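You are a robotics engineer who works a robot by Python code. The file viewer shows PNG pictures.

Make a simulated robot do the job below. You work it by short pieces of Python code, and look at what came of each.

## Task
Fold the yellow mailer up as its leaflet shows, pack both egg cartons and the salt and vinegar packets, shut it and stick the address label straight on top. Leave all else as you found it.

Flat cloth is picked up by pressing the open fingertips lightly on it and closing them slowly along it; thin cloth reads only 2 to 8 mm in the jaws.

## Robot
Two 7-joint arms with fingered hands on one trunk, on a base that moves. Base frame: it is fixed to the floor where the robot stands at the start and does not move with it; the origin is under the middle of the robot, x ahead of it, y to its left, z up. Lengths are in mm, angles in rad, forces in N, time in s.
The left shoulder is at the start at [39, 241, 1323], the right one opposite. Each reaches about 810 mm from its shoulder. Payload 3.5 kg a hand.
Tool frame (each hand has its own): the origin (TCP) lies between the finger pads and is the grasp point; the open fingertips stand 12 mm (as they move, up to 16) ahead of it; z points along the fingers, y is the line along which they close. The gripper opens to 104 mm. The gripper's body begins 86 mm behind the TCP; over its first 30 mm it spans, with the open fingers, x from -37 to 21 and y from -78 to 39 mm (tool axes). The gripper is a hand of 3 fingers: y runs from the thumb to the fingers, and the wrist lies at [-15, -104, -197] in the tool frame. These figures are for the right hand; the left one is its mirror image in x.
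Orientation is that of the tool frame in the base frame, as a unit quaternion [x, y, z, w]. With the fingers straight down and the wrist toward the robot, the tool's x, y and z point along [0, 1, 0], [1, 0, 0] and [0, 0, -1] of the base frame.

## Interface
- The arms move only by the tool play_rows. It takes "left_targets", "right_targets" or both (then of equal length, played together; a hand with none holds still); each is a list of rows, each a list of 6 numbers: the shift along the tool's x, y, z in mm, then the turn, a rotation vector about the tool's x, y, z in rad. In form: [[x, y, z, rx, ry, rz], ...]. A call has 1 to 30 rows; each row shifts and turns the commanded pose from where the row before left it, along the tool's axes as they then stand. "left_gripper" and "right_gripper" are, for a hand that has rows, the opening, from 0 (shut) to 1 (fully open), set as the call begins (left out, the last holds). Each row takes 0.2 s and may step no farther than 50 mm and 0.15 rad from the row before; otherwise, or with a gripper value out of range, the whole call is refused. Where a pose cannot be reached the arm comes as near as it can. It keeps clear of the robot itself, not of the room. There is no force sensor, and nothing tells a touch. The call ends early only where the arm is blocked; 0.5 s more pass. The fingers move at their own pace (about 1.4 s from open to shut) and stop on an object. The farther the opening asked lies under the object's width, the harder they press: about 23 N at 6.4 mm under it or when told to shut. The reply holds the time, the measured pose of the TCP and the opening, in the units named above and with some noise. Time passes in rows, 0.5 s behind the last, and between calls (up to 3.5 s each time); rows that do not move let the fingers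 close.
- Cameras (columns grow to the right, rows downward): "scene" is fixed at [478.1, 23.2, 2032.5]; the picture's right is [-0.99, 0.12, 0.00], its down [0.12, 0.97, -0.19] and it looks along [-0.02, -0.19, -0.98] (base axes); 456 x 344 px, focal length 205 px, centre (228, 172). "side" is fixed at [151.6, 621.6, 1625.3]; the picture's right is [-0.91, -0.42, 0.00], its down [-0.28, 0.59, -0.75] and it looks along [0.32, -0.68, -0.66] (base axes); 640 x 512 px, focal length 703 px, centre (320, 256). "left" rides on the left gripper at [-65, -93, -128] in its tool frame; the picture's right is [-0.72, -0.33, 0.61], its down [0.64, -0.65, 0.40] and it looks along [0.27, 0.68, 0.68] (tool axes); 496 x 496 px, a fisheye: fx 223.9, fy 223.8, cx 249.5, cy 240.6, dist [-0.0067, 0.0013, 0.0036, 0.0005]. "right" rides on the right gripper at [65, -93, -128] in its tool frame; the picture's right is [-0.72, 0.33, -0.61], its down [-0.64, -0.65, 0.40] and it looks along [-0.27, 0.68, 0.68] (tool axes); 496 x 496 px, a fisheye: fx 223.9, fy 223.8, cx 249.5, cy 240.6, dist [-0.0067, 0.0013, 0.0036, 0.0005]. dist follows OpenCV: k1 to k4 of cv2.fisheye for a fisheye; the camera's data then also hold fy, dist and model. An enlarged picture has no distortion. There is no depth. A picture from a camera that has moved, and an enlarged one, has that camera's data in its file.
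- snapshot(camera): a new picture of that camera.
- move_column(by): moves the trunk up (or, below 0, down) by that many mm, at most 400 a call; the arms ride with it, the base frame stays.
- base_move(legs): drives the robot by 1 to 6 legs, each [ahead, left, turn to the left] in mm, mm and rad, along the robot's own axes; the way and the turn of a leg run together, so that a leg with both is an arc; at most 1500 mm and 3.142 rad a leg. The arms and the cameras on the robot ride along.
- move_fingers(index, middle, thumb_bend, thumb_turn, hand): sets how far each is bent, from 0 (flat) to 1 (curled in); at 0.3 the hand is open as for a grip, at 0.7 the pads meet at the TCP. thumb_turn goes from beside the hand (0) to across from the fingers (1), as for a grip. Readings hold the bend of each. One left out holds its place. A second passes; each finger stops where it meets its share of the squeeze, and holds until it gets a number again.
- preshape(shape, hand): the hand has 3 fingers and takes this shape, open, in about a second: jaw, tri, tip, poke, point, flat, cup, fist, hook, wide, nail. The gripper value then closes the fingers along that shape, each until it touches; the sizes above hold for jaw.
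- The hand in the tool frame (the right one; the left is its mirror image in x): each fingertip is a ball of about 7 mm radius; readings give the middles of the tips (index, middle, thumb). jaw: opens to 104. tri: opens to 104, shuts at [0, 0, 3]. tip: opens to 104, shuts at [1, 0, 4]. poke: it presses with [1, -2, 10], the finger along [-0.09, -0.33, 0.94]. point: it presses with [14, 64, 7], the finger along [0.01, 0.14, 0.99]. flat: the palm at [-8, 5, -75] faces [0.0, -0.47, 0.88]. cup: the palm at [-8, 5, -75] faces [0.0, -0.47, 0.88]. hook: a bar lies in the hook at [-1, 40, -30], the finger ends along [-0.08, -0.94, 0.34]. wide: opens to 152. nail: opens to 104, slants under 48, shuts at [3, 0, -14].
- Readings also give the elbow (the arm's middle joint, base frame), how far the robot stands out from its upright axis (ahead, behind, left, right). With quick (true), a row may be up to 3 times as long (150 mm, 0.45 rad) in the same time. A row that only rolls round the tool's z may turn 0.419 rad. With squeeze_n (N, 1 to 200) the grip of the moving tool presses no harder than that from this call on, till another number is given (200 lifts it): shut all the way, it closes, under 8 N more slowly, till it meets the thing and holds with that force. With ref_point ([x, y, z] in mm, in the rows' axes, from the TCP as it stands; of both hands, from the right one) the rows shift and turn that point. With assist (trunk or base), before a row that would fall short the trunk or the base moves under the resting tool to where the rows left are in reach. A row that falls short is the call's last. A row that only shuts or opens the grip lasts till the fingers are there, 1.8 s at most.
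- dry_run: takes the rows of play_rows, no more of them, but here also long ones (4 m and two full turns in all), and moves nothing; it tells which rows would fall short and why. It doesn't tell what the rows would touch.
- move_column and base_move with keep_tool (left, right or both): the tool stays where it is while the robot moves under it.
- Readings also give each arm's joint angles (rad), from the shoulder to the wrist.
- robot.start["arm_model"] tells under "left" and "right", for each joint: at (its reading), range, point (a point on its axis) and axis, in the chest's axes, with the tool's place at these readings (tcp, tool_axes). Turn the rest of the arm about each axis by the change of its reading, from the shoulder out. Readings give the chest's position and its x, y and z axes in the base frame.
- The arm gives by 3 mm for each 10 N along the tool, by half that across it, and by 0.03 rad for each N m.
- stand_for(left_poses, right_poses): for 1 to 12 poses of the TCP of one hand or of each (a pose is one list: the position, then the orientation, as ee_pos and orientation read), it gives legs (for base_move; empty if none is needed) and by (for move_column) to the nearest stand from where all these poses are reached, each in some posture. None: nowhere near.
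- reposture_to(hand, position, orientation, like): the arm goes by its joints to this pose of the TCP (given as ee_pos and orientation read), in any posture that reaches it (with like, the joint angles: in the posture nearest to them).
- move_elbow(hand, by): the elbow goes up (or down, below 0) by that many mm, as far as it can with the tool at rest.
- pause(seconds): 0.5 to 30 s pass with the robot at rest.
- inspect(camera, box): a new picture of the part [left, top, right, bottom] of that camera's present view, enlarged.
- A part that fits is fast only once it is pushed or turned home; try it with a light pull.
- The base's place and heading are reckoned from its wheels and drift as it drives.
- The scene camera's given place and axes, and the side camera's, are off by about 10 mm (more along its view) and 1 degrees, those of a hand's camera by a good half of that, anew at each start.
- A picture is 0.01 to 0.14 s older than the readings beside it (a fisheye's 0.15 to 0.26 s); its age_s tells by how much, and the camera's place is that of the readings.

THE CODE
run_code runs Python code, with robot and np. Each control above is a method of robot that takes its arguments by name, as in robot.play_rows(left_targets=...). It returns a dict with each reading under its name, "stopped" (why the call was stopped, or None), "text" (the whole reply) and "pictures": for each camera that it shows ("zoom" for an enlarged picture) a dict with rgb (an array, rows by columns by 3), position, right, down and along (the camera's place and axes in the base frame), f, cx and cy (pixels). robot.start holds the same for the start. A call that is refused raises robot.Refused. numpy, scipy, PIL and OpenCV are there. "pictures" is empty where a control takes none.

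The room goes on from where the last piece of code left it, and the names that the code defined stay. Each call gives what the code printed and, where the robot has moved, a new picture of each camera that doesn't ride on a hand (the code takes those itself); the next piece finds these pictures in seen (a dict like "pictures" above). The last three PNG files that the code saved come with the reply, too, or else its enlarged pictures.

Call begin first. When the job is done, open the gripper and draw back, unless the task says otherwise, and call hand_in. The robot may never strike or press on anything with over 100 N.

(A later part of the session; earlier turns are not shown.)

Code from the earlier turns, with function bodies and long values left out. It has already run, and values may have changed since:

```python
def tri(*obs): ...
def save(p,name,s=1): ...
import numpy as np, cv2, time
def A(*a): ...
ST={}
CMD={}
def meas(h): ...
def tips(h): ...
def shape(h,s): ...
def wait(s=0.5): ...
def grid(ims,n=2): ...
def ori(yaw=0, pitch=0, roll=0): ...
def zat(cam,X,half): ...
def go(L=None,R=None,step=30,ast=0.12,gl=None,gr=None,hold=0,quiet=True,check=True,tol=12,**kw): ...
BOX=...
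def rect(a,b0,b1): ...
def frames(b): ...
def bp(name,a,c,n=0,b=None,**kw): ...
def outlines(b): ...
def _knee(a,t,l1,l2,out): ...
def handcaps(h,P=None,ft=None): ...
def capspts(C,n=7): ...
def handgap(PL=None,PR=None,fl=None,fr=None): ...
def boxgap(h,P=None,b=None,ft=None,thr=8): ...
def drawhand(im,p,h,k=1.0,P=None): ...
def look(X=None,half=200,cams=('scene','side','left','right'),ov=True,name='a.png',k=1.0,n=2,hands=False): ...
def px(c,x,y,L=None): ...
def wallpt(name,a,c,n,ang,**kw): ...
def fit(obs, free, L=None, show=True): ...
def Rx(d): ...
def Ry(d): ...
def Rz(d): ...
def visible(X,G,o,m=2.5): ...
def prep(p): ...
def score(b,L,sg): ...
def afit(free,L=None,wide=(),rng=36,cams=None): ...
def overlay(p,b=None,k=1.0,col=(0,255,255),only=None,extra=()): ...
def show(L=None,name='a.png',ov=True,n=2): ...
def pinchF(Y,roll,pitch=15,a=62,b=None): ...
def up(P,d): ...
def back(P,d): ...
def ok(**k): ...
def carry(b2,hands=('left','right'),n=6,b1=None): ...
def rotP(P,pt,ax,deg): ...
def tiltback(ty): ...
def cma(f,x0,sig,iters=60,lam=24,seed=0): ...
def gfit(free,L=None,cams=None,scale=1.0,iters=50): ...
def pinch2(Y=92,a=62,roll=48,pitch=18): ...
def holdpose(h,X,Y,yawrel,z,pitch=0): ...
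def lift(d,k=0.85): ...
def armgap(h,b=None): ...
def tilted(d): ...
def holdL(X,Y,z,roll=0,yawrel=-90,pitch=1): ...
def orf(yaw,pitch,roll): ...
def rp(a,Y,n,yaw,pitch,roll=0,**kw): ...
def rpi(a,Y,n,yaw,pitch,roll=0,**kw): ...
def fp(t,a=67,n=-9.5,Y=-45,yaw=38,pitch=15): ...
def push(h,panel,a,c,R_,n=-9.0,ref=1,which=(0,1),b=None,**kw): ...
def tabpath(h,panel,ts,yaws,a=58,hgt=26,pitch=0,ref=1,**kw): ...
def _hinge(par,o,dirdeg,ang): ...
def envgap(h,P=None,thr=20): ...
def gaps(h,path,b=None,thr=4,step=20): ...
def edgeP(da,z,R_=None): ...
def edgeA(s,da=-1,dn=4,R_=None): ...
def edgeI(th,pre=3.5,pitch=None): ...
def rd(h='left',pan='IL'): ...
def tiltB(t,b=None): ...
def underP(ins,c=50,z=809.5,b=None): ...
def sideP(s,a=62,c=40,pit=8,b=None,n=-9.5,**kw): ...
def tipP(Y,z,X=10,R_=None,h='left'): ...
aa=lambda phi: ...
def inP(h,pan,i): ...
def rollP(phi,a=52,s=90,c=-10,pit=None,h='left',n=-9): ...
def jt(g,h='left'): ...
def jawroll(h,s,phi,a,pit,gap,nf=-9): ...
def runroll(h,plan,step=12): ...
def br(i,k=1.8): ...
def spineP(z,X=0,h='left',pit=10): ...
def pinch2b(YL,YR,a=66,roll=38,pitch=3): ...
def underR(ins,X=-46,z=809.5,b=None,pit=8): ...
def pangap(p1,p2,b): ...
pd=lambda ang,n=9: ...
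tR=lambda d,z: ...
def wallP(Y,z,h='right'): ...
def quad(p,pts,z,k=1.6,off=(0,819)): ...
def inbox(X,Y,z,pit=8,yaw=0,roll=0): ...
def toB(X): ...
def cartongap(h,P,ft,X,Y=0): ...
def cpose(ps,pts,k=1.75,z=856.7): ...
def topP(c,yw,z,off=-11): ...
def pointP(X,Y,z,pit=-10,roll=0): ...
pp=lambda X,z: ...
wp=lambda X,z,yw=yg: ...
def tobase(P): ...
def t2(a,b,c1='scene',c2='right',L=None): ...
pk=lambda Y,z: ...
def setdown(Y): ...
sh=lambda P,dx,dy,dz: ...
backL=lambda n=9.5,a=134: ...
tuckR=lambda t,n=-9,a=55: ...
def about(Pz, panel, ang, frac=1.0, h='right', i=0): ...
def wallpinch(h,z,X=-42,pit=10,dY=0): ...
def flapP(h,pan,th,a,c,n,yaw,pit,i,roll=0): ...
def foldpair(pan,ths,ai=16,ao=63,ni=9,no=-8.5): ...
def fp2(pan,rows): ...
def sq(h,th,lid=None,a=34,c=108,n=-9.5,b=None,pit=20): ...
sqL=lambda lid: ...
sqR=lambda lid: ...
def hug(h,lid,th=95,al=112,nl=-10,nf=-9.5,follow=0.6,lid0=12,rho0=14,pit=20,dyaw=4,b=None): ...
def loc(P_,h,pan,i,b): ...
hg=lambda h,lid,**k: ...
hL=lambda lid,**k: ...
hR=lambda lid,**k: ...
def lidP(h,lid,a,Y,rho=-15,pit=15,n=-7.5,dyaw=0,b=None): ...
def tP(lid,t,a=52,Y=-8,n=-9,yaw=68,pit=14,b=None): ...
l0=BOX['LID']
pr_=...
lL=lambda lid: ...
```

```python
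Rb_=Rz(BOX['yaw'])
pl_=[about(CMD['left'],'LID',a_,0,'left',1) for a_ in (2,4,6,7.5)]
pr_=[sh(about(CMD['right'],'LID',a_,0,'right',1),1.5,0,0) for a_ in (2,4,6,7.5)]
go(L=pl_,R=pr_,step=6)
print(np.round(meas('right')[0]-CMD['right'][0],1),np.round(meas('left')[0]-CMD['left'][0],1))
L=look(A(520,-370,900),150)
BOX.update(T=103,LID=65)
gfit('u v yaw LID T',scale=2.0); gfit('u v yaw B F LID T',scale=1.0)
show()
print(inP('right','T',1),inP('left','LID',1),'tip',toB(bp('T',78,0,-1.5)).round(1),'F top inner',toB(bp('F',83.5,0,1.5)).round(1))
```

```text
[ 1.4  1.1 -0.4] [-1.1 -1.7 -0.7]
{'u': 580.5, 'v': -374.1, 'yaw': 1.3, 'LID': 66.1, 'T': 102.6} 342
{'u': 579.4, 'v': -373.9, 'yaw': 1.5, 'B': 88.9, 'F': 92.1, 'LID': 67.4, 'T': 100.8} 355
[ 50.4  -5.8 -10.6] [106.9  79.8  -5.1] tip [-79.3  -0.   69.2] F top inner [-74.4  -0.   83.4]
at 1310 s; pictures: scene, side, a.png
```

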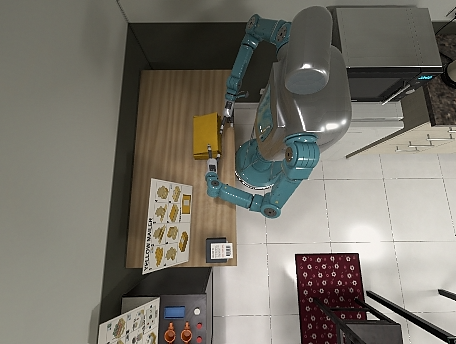

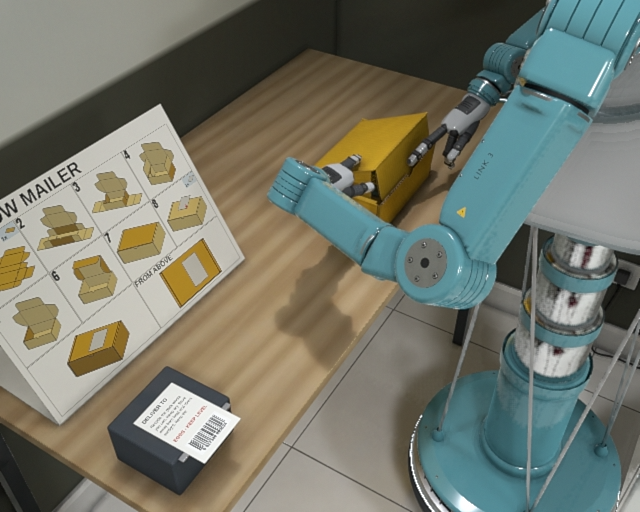

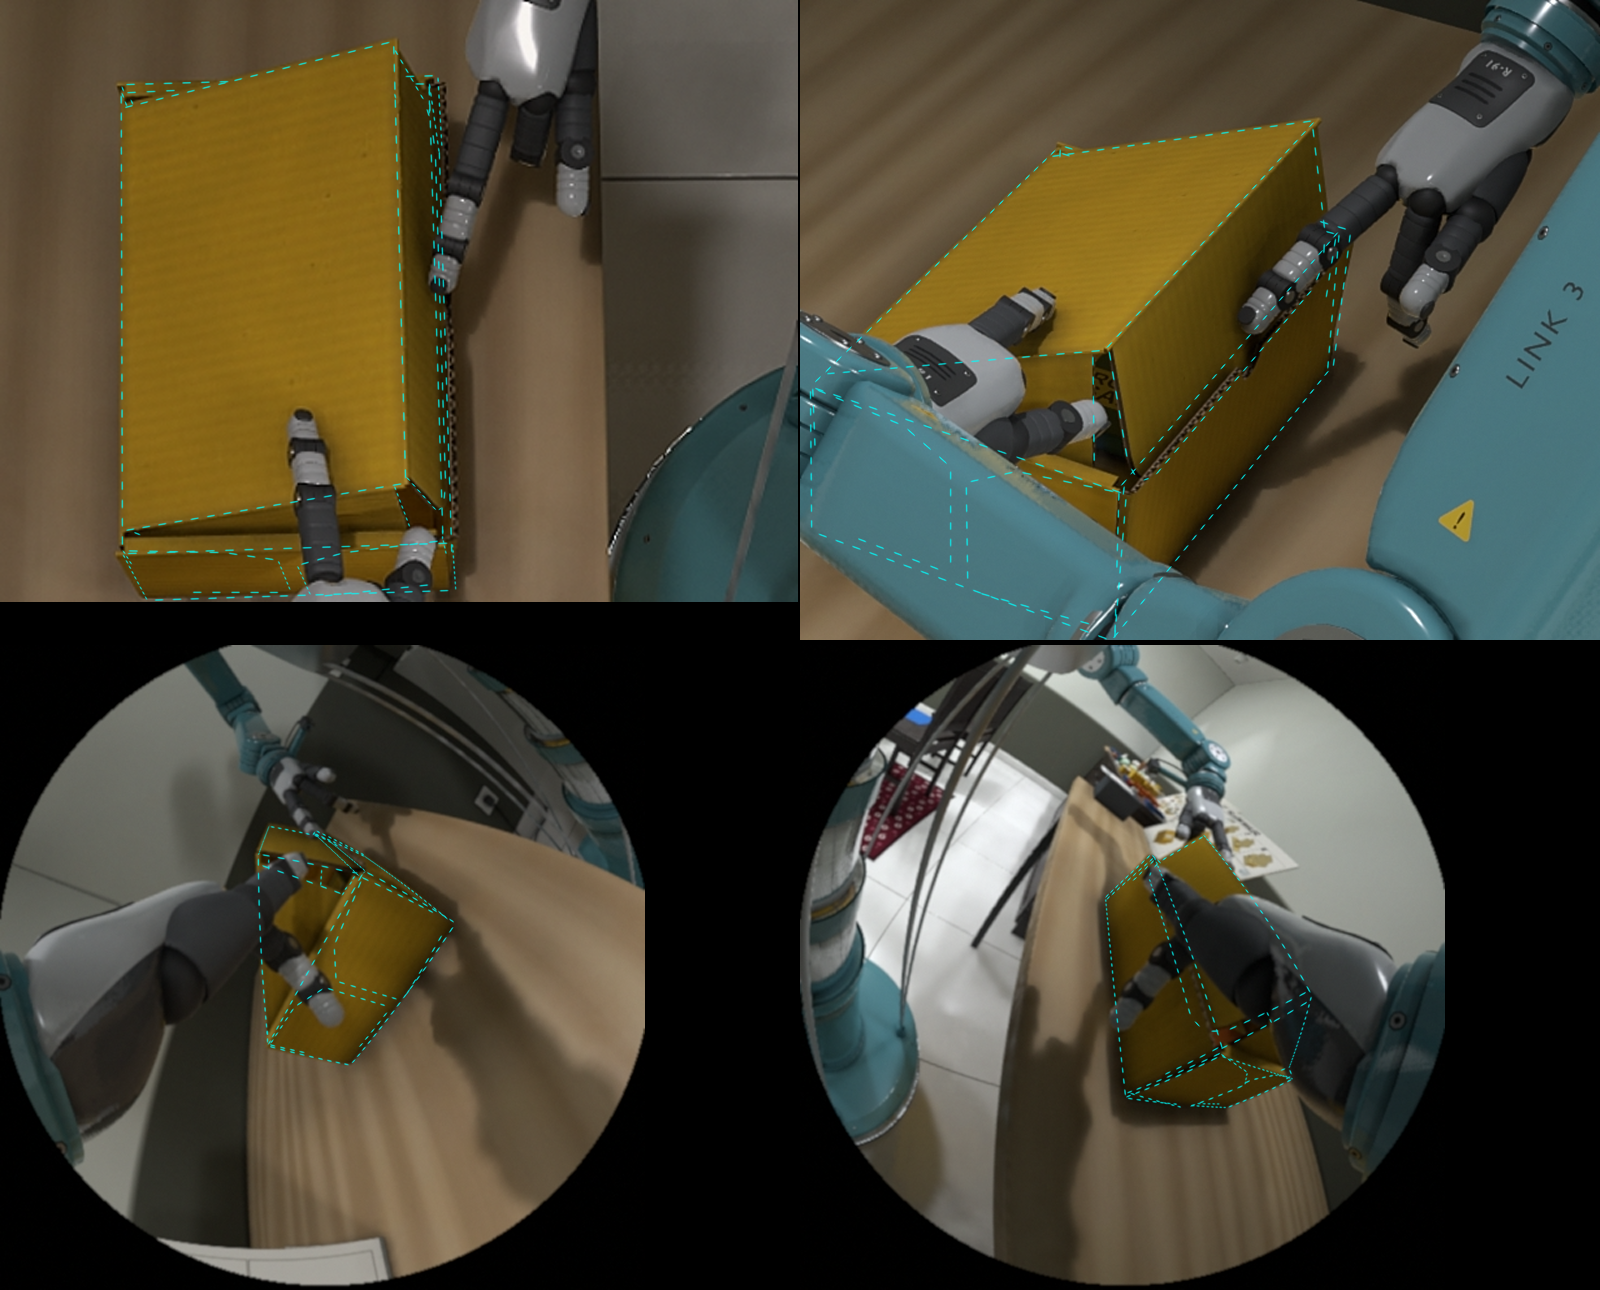

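```python
BOX.update(F=86.5,B=89.7,LID=66.5,T=101,u=580); Rb_=Rz(BOX['yaw'])
go(R=[sh(CMD['right'],-8,0,3),sh(CMD['right'],-22,-15,25)],step=8)
L=look(A(520,-370,900),150)
gfit('u v yaw F LID T',scale=1.5)
show()
print(inP('left','LID',1),'tip',toB(bp('T',78,0,-1.5)).round(1),'F top inner',toB(bp('F',83.5,0,1.5)).round(1))
for lid in (67,78,90,93):
    b_=dict(BOX,LID=lid,T=101-(lid-67)*.4)
    Pq=lidP('right',lid,112,-72,rho=0,pit=12); Pl=lidP('left',lid,108,80,rho=-14+(lid-67)*.8,pit=14)
    print(lid,boxgap('right',Pq,b_,thr=15),boxgap('left',Pl,b_,thr=15),ok(L=Pl,R=Pq))
```

```text
{'u': 580.4, 'v': -374.2, 'yaw': 1.4, 'F': 88.3, 'LID': 66.6, 'T': 100.4} 372
[106.8  80.1  -5.2] tip [-81.   -0.   69.3] F top inner [-80.    0.   83.5]
67 [('LID', 'middle2', -2), ('T', 'thumb', 11), ('DR', 'thumb', 13)] [('LID', 'middle2', -2), ('DL', 'middle2', 14)] ok
78 [('LID', 'middle2', -2), ('T', 'thumb', 14)] [('LID', 'middle2', -2)] ok
90 [('F', 'thumb', 14), ('FR', 'index1', 11), ('SR', 'index1', 10), ('PR', 'index1', 10), ('LID', 'middle2', -2)] [('LID', 'middle2', -2)] ok
93 [('F', 'thumb', 8), ('FR', 'index1', 10), ('SR', 'thumb', 9), ('PR', 'index1', 10), ('IR', 'thumb', 11), ('LID', 'middle2', -2)] [('PL', 'middle2', 14), ('IL', 'middle2', 14), ('LID', 'middle2', -2)] ok
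at 1311 s; pictures: scene, side, a.png
```

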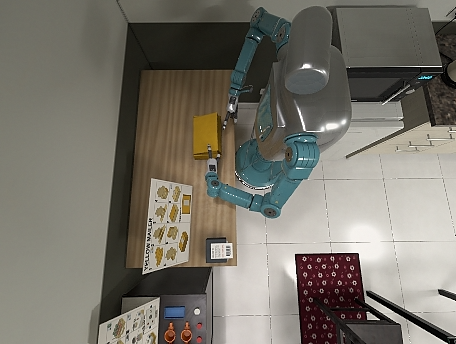

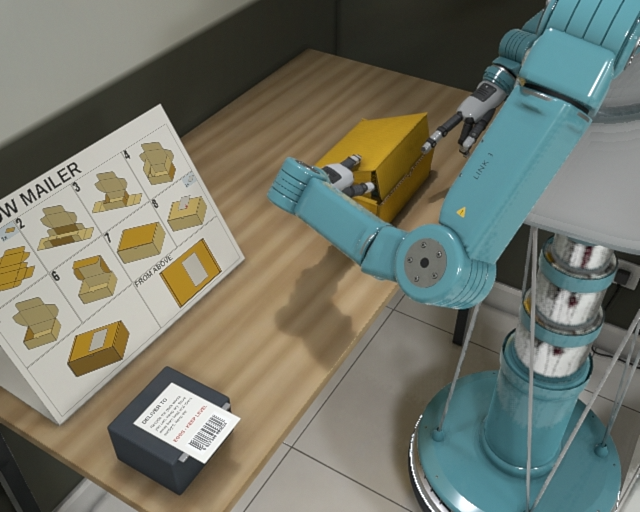

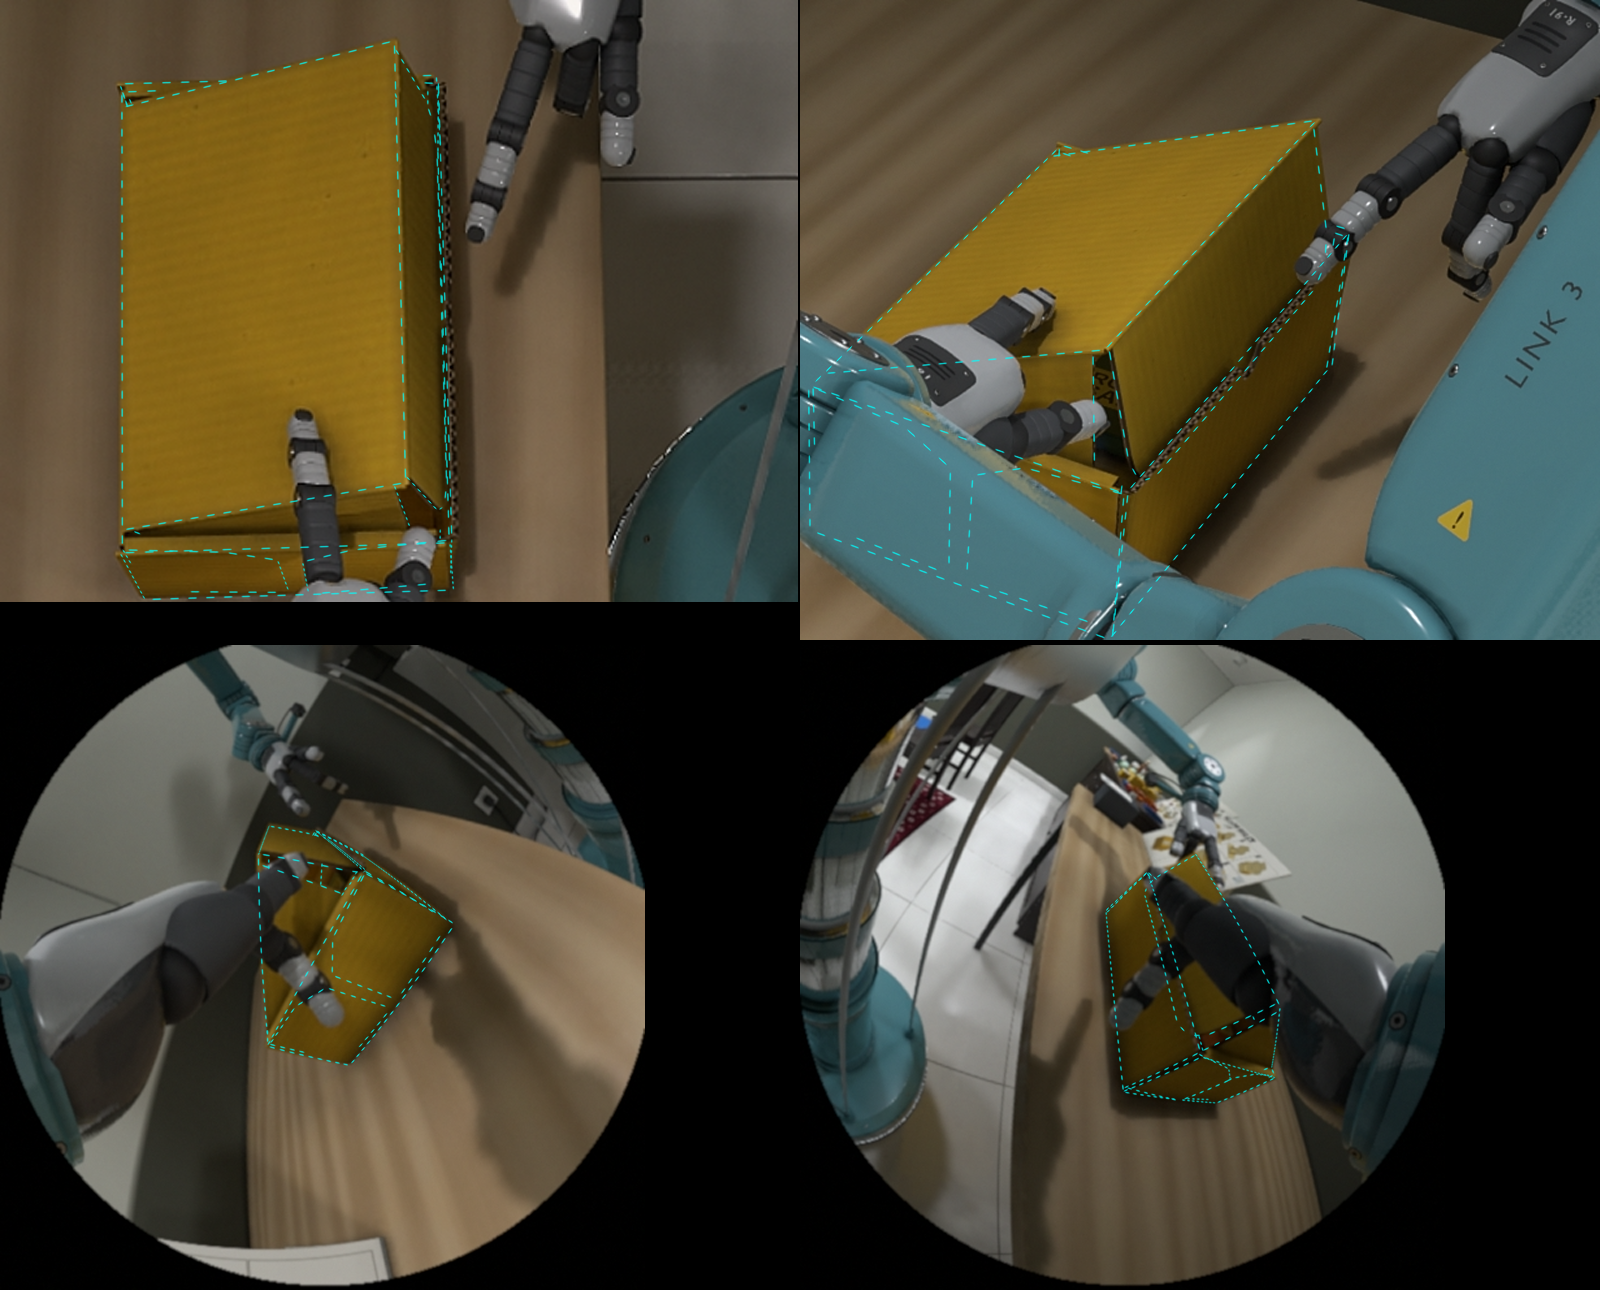

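```python
BOX['F']=86
rP=lambda lid,n=-6.5:lidP('right',lid,114,-78,rho=6,pit=12,n=n)
lP=lambda lid,n=-5.5:lidP('left',lid,107,80,rho=-14+(lid-67)*.8,pit=14,n=n)
pr_=[sh(CMD['right'],5,-50,70),up(rP(66.6),45),rP(66.6,-12)]
print(gaps('right',pr_,BOX,thr=15),ok(R=pr_))
go(R=pr_,step=22)
ls=(68,72,76,80)
go(L=[lP(l_) for l_ in ls],R=[rP(l_) for l_ in ls],step=7)
print(np.round(meas('right')[0]-CMD['right'][0],1),np.round(meas('left')[0]-CMD['left'][0],1))
L=look(A(560,-370,880),170)
BOX.update(LID=79,T=96)
gfit('u v yaw LID',scale=1.5)
show()
print(inP('left','LID',1),inP('right','LID',1))
```

```text
{('LID', 'middle2'): 3} ok
[ 1.1  0.9 -0.2] [ 1.3 -0.5 -0. ]
{'u': 581.1, 'v': -373.5, 'yaw': 1.4, 'LID': 78.7} 366
[106.1  78.3  -4.9] [113.9 -76.8  -5.5]
at 1316 s; pictures: scene, side, a.png
```

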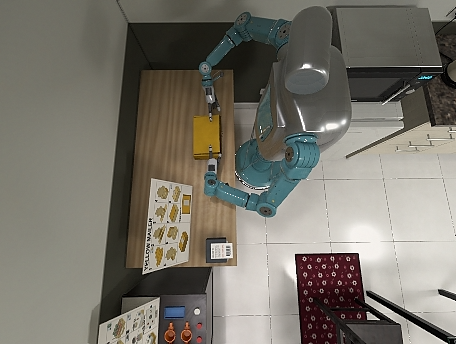

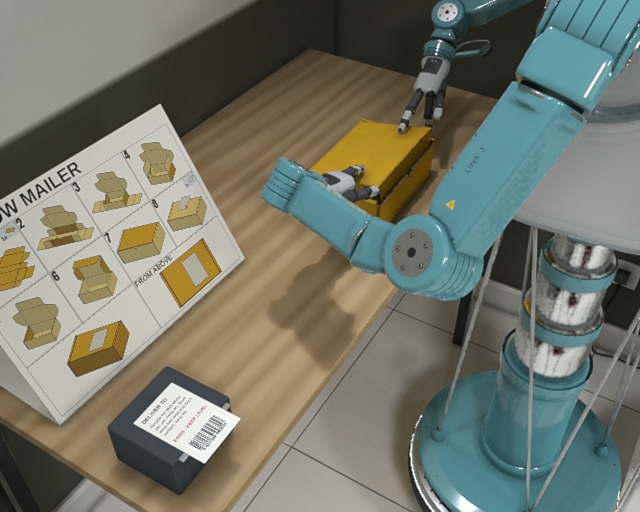

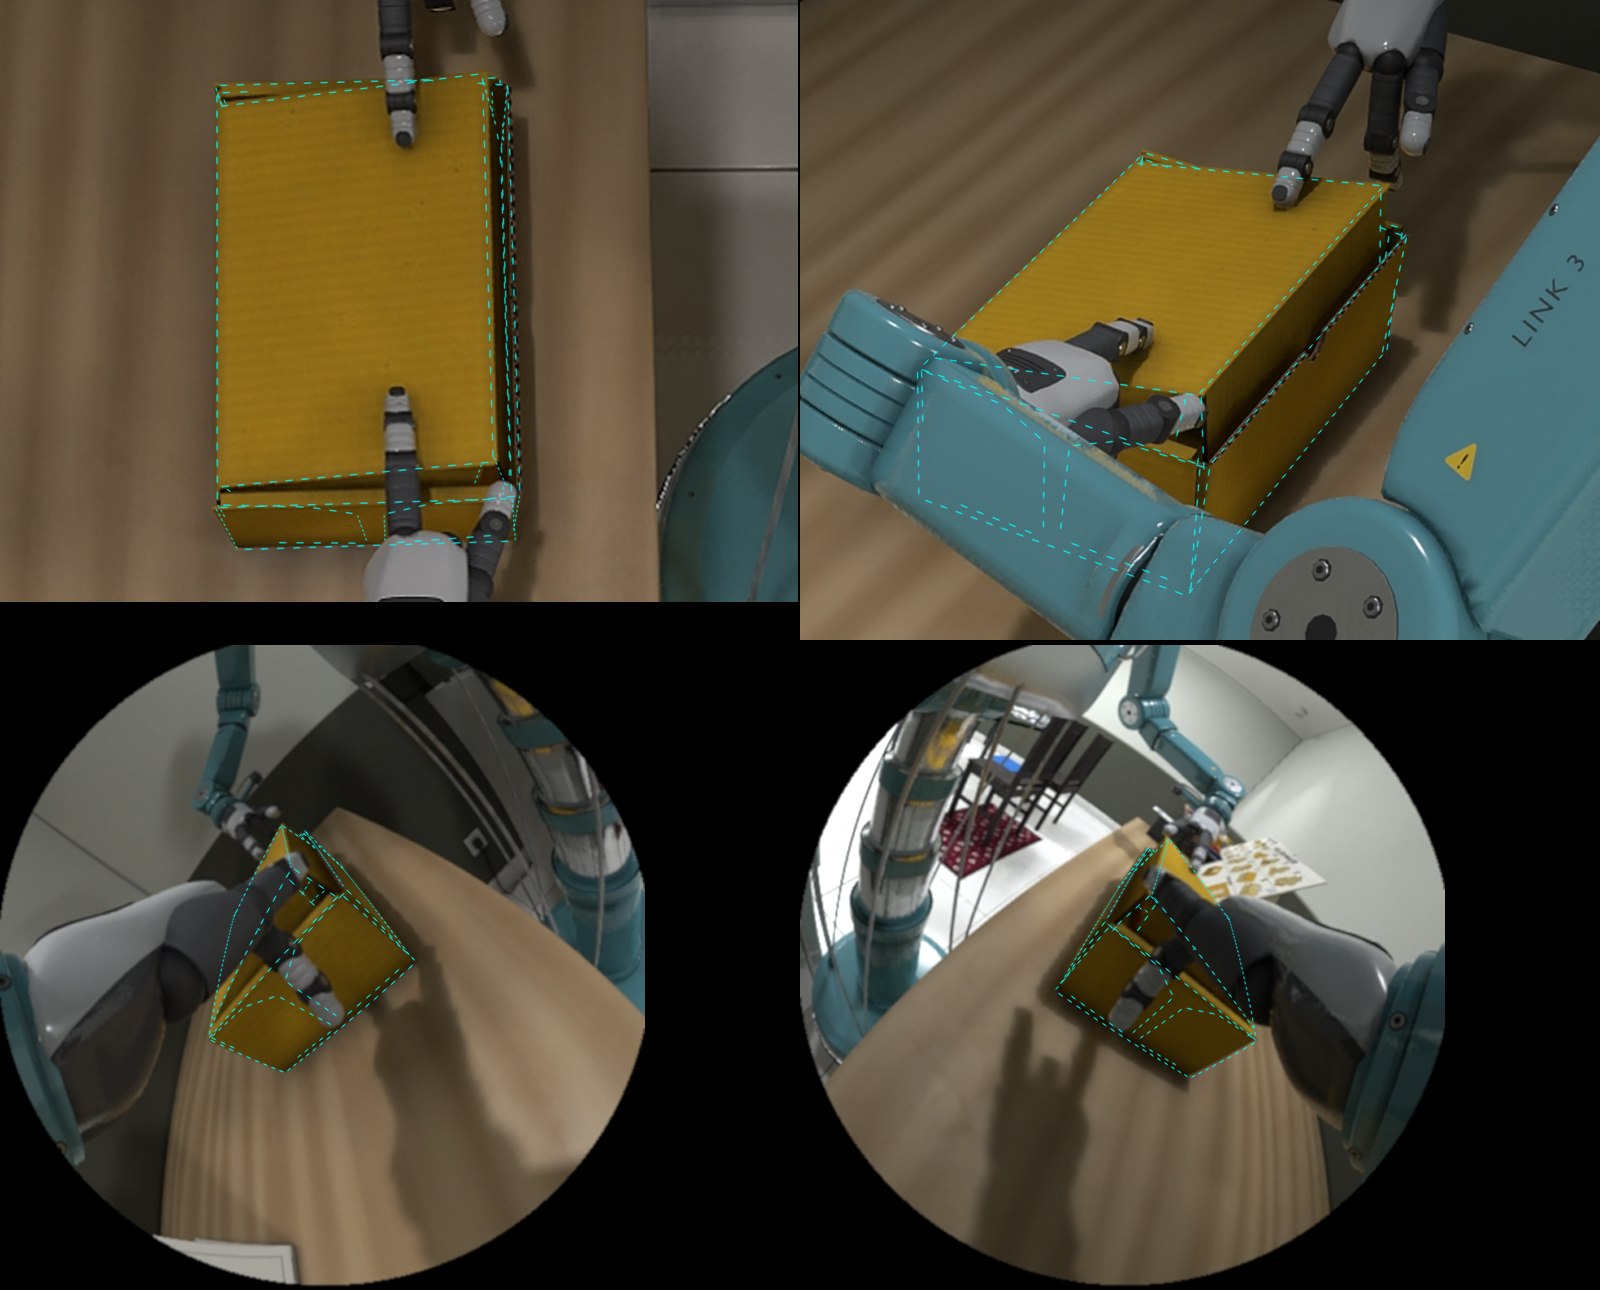

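```python
for ls in ((83,86,88),(90,),(91.5,),(93,)):
    go(L=[lP(l_,-5) for l_ in ls],R=[rP(l_,-5.5) for l_ in ls],step=6)
    print(ls,np.round(meas('right')[0]-CMD['right'][0],1),np.round(meas('left')[0]-CMD['left'][0],1),'tip z',tips('left')[1][2].round(1),tips('right')[1][2].round(1),np.round(ST['left_fingertips'][1],1))
L=look(A(560,-370,880),170)
BOX.update(LID=91,T=88)
gfit('u v yaw LID',scale=1.5)
show()
print(inP('left','LID',1),inP('right','LID',1))
```

```text
(83, 86, 88) [1.5 1.4 1.1] [ 1.1 -1.5  0.2] tip z 894.4 896.3 [ 12.8 107.4 -20.5]
(90,) [1.7 1.7 0.3] [-0.2  0.1  0.3] tip z 891.1 891.5 [ 12.8 107.4 -20.5]
(91.5,) [0.7 1.1 0.7] [-0.3 -0.4 -1.3] tip z 887.8 888.9 [ 12.5 108.1 -22. ]
(93,) [1.4 0.8 1.2] [ 0.9 -1.8  0.5] tip z 888.3 888.9 [ 10.6 108.7 -23.5]
{'u': 581.7, 'v': -374.3, 'yaw': 1.3, 'LID': 90.7} 369
[109.1  79.2  -4.2] [114.1 -75.4  -4.9]
at 1319 s; pictures: scene, side, a.png
```

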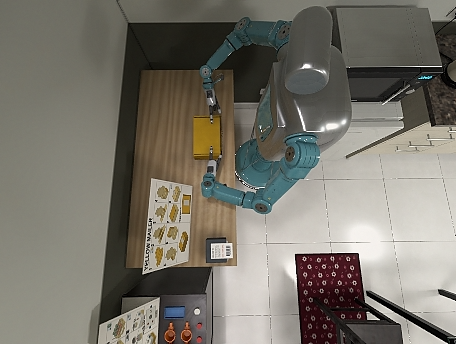

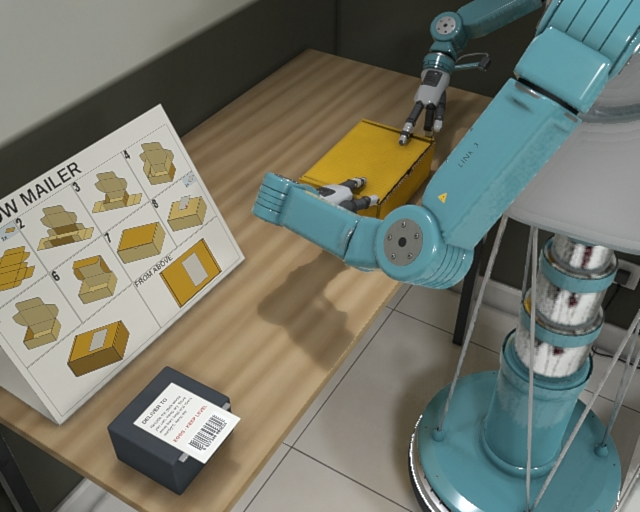

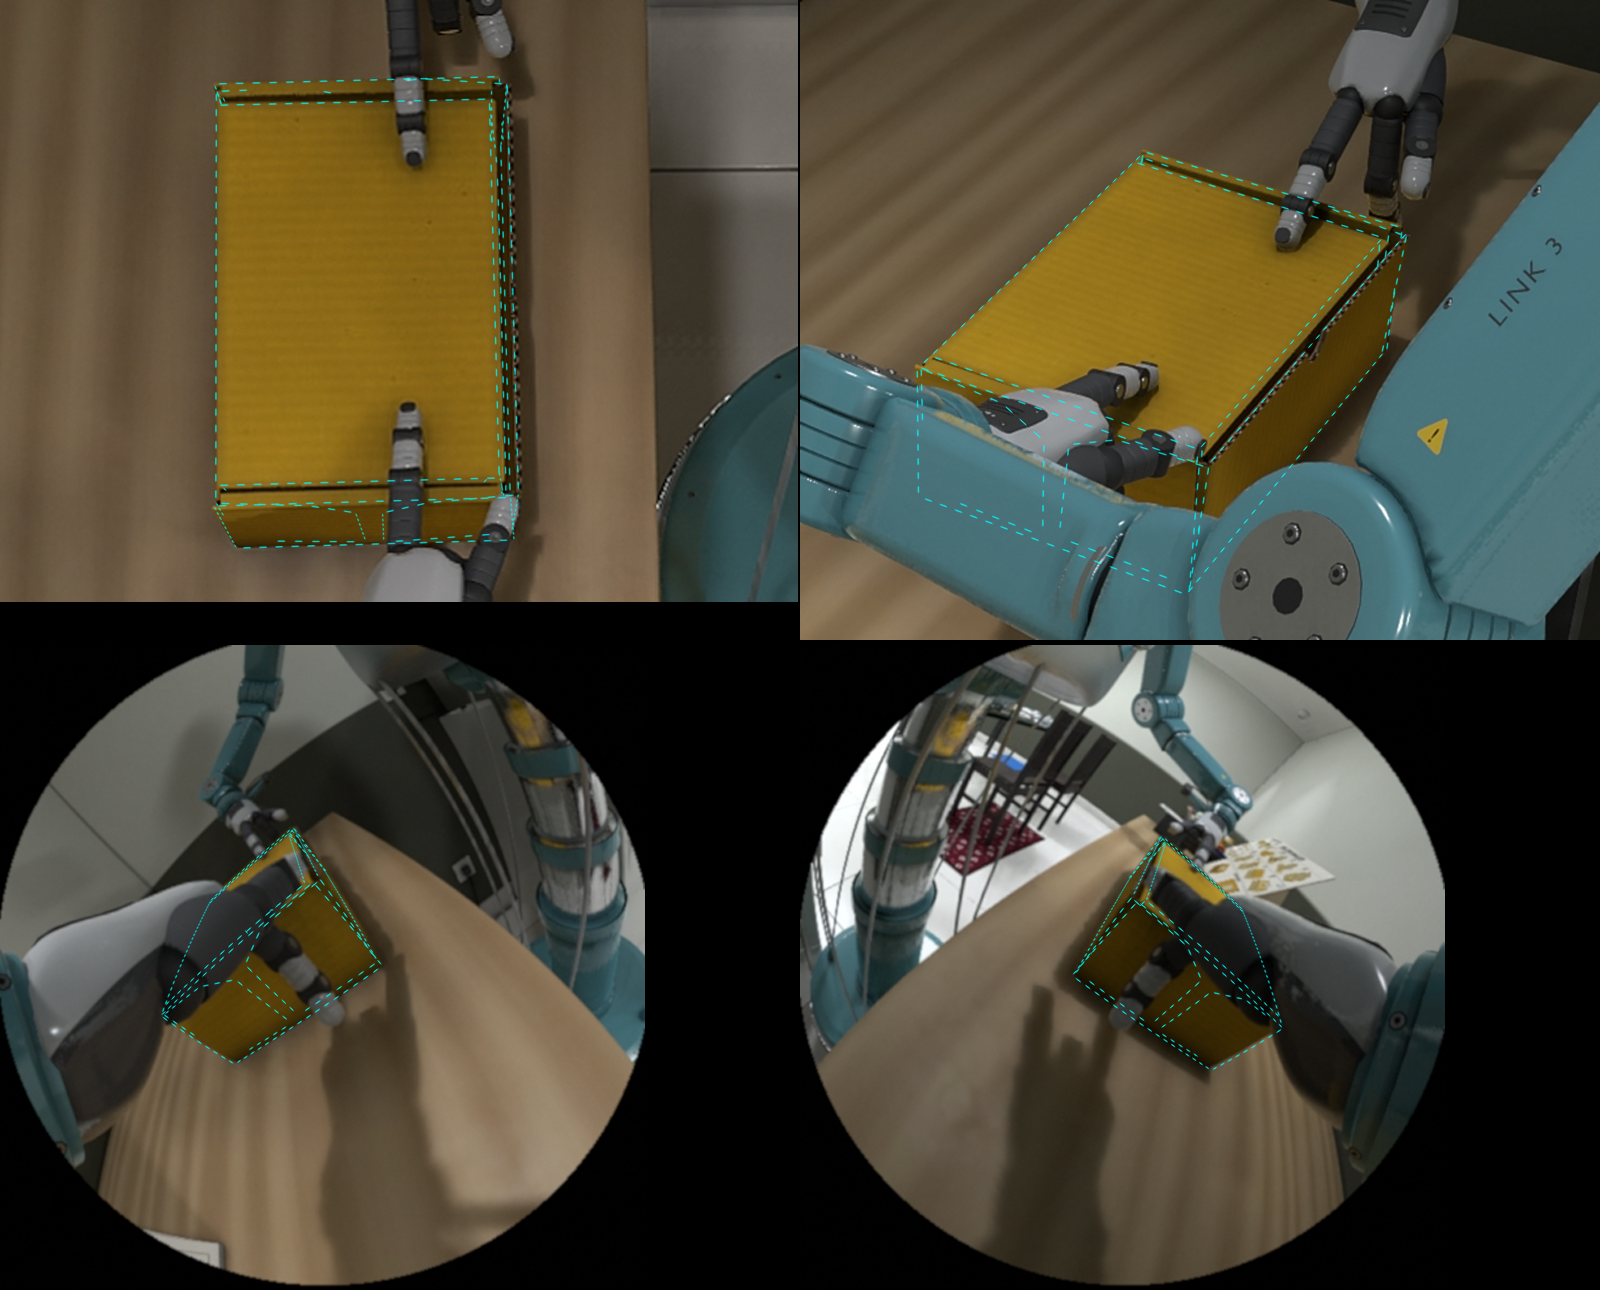

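```python
wait(5)
go(L=[up(CMD['left'],10),up(CMD['left'],25)],R=[up(CMD['right'],10),up(CMD['right'],25)],step=4)
go(L=sh(CMD['left'],0,40,50),R=sh(CMD['right'],0,-40,50),step=20)
wait(2)
L=look(A(570,-370,880),170)
BOX.update(LID=88,T=89)
gfit('u v yaw LID',scale=2.5);gfit('u v yaw LID B',scale=1.0)
show()
```

```text
{'u': 582.1, 'v': -374.2, 'yaw': 1.0, 'LID': 91.3} 415
{'u': 582.7, 'v': -374.2, 'yaw': 0.9, 'LID': 89.6, 'B': 91.4} 421
at 1329 s; pictures: scene, side, a.png
```

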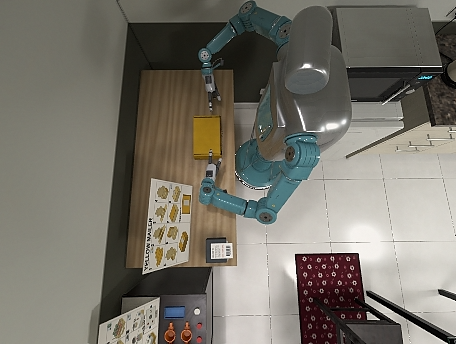

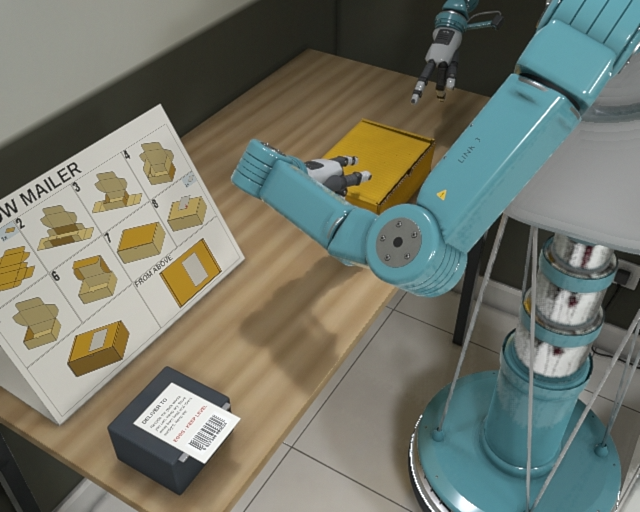

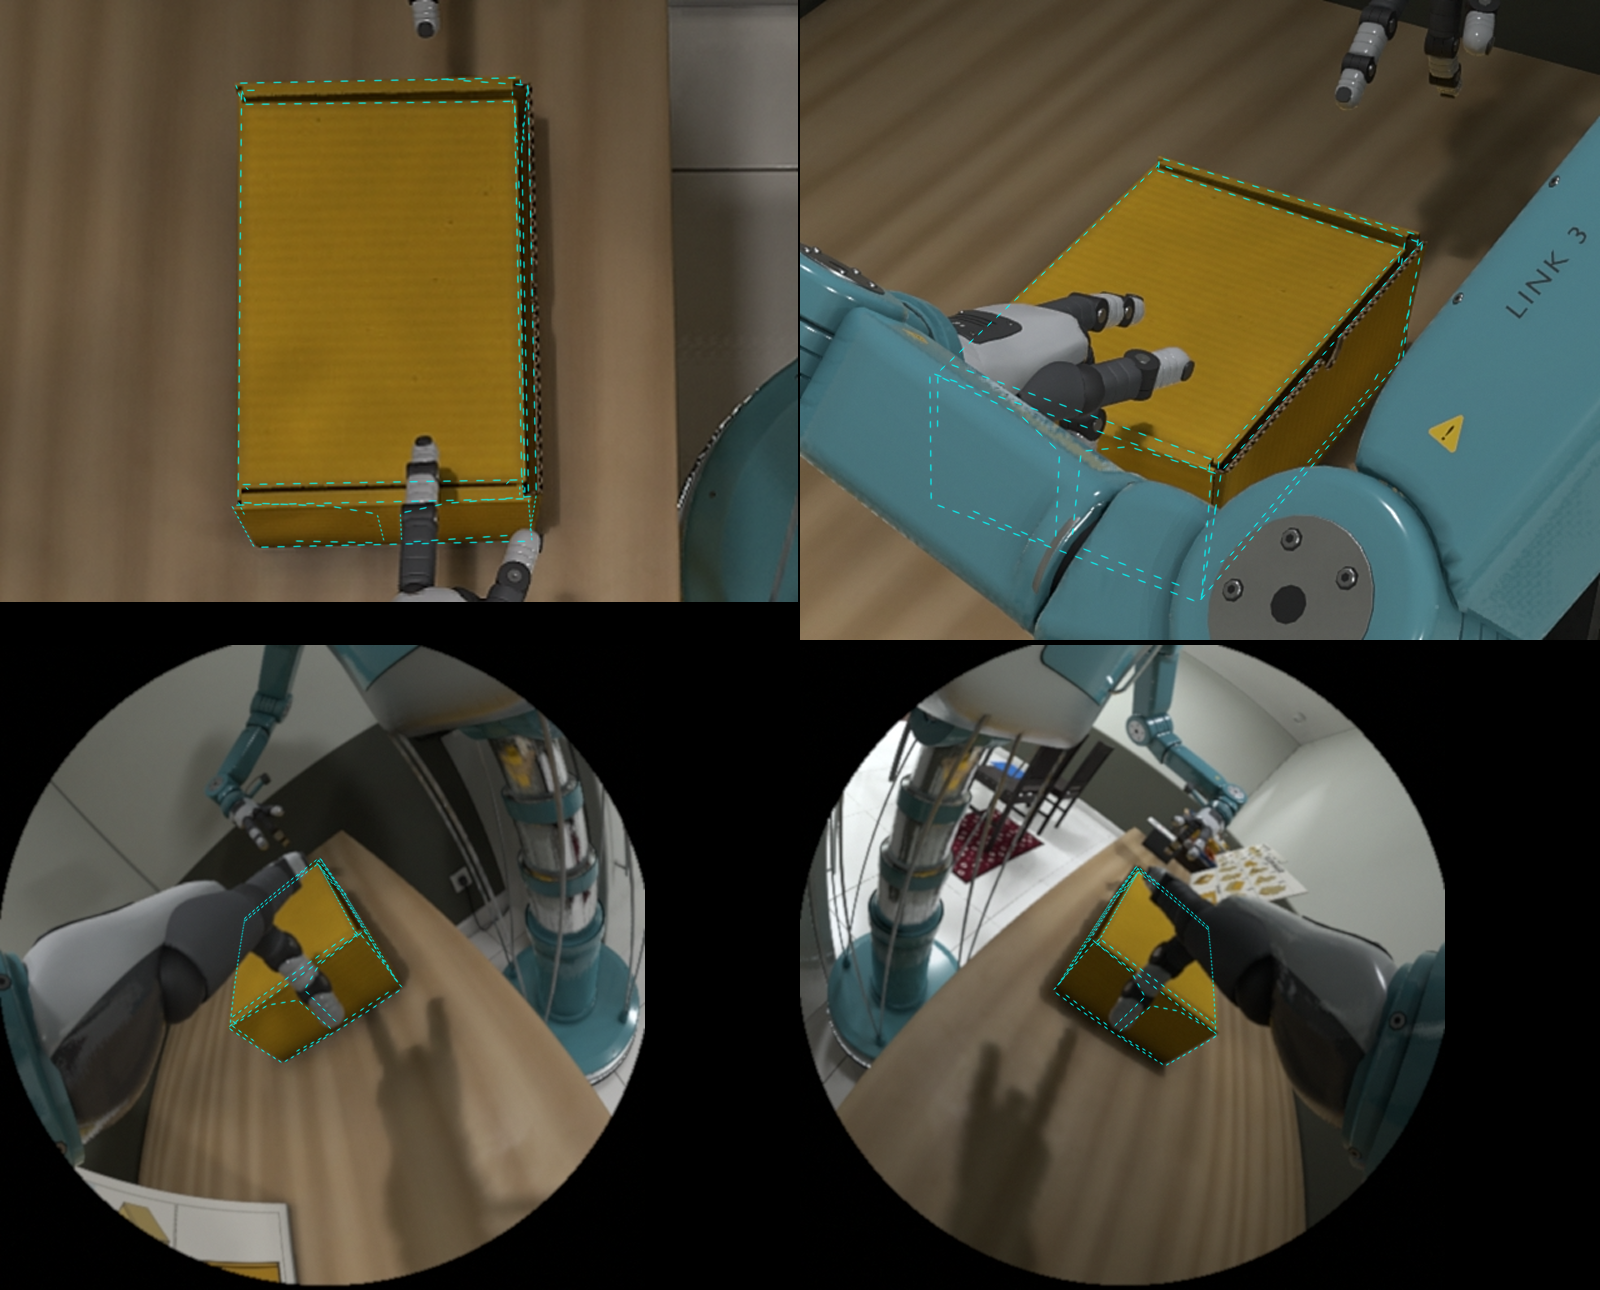

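```python
go(L=sh(CMD['left'],0,0,40),R=sh(CMD['right'],0,0,40))
shape('left','jaw');shape('right','jaw')
pa=zat('side',A(720,-20,890),120); pb=zat('scene',A(720,-20,890),120); pc=zat('side',A(500,275,880),110); pd_=zat('scene',A(500,275,880),110)
save(grid([cv2.resize(x_['rgb'],None,fx=k_,fy=k_,interpolation=cv2.INTER_CUBIC) for x_,k_ in ((pa,1.25),(pb,1.75),(pc,1.25),(pd_,1.75))],2),'a.png')
```

```text
at 1332 s; pictures: scene, side, a.png
```

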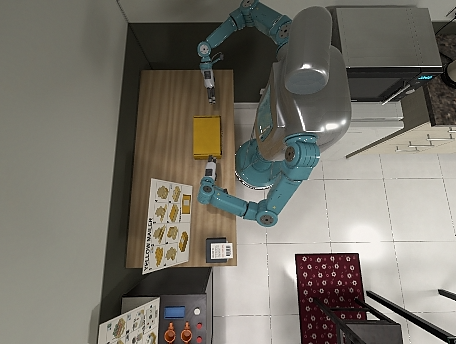

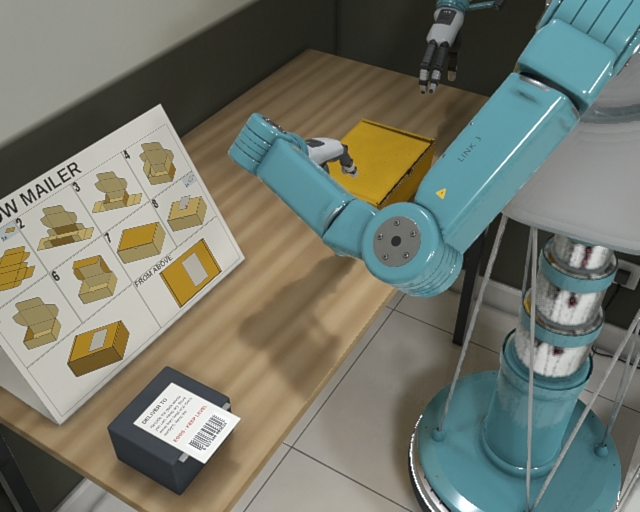

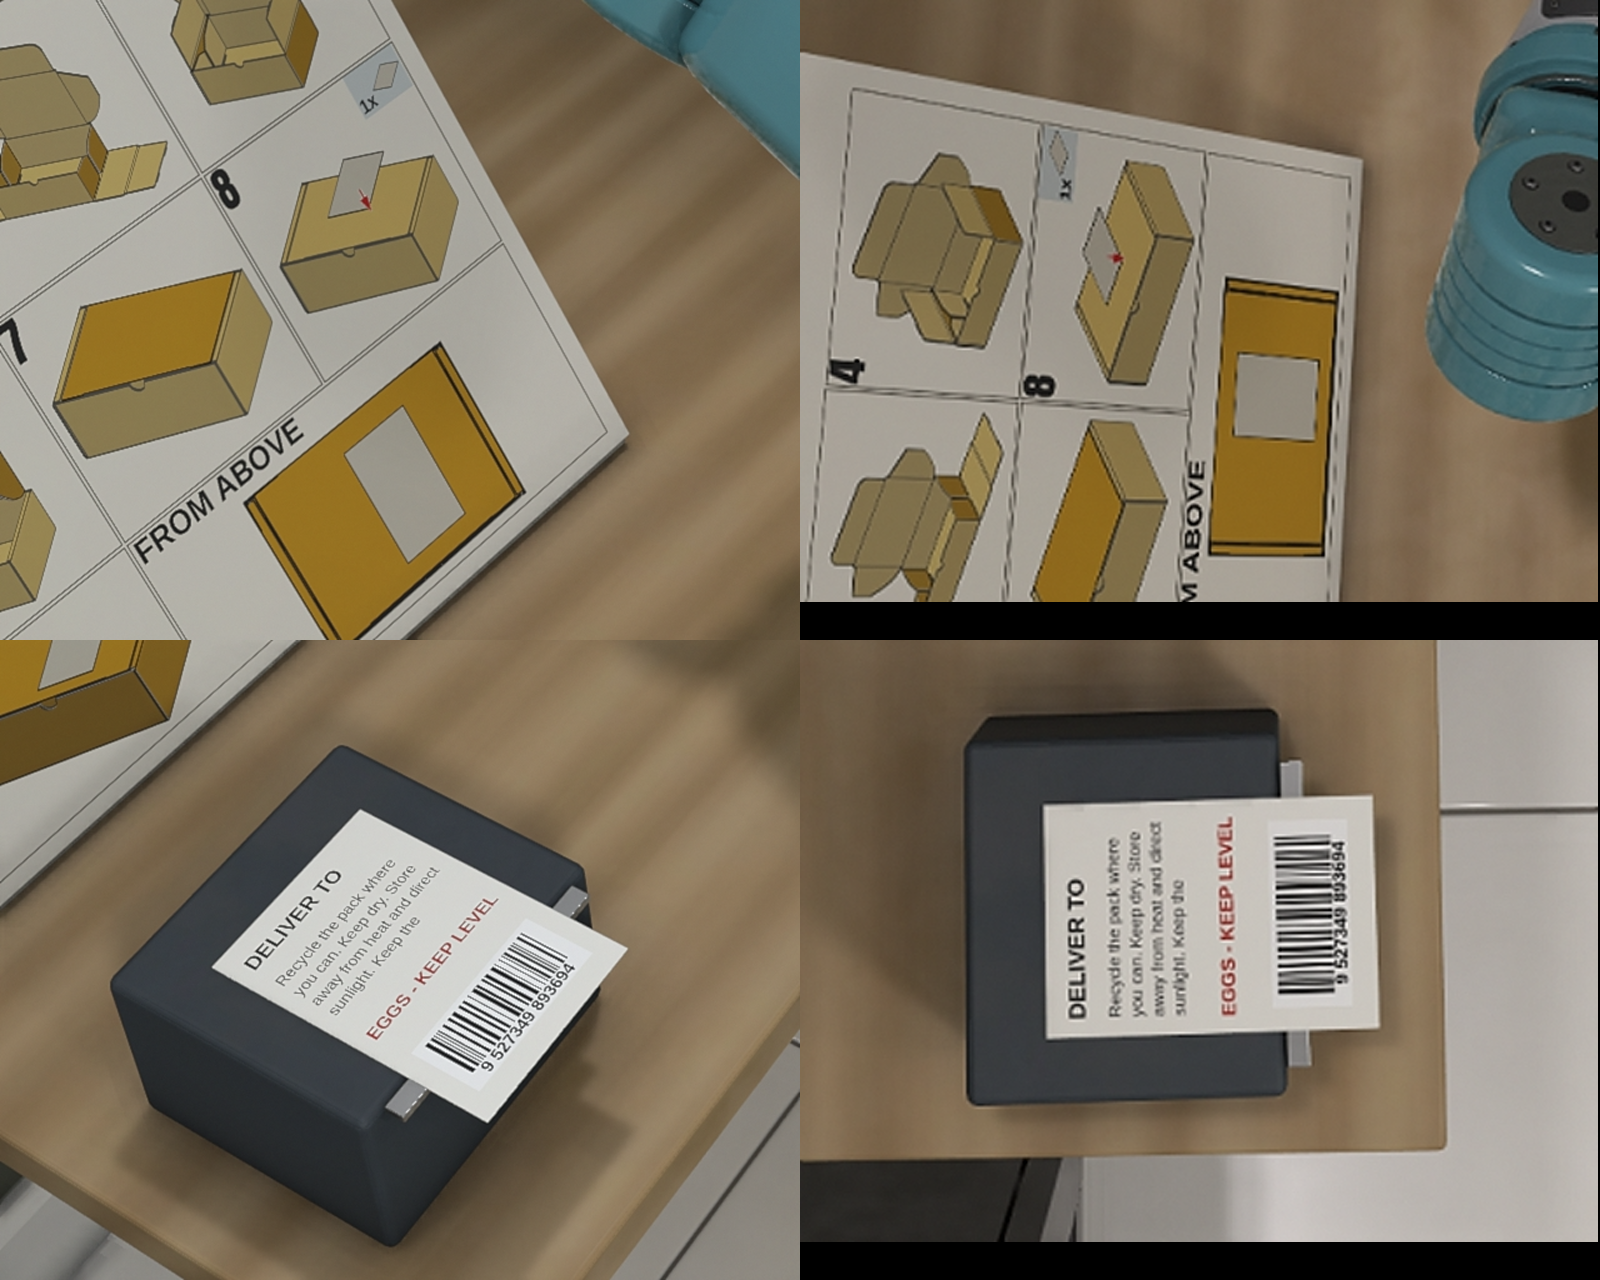

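```python
rz=robot.inspect(camera='side',box=[130,225,240,313])['pictures']['zoom']
im_=cv2.resize(rz['rgb'],None,fx=2,fy=2,interpolation=cv2.INTER_CUBIC); save(im_,'a.png')
print(rz['rgb'].shape)
# real label corners
cs_=[((360,810-640),(1043-800,804-640)),((628,948-640),(1372-800,796-640)),((488,1122-640),(1379-800,1027-640)),((212,967-640),(1047-800,1039-640))]
for (x1,y1),(x2,y2) in cs_: print(tri((pc,x1/1.25,y1/1.25),(pd_,x2/1.75,y2/1.75)))
```

```text
(512, 640, 3)
(array([554.84, 231.54, 875.18]), [0.2, 0.2])
(array([440.69, 229.84, 876.26]), [0.1, 0.1])
(array([439.47, 305.36, 875.23]), [0.0, 0.0])
(array([552.92, 307.8 , 876.18]), [0.2, 0.2])
at 1334 s; pictures: a.png
```

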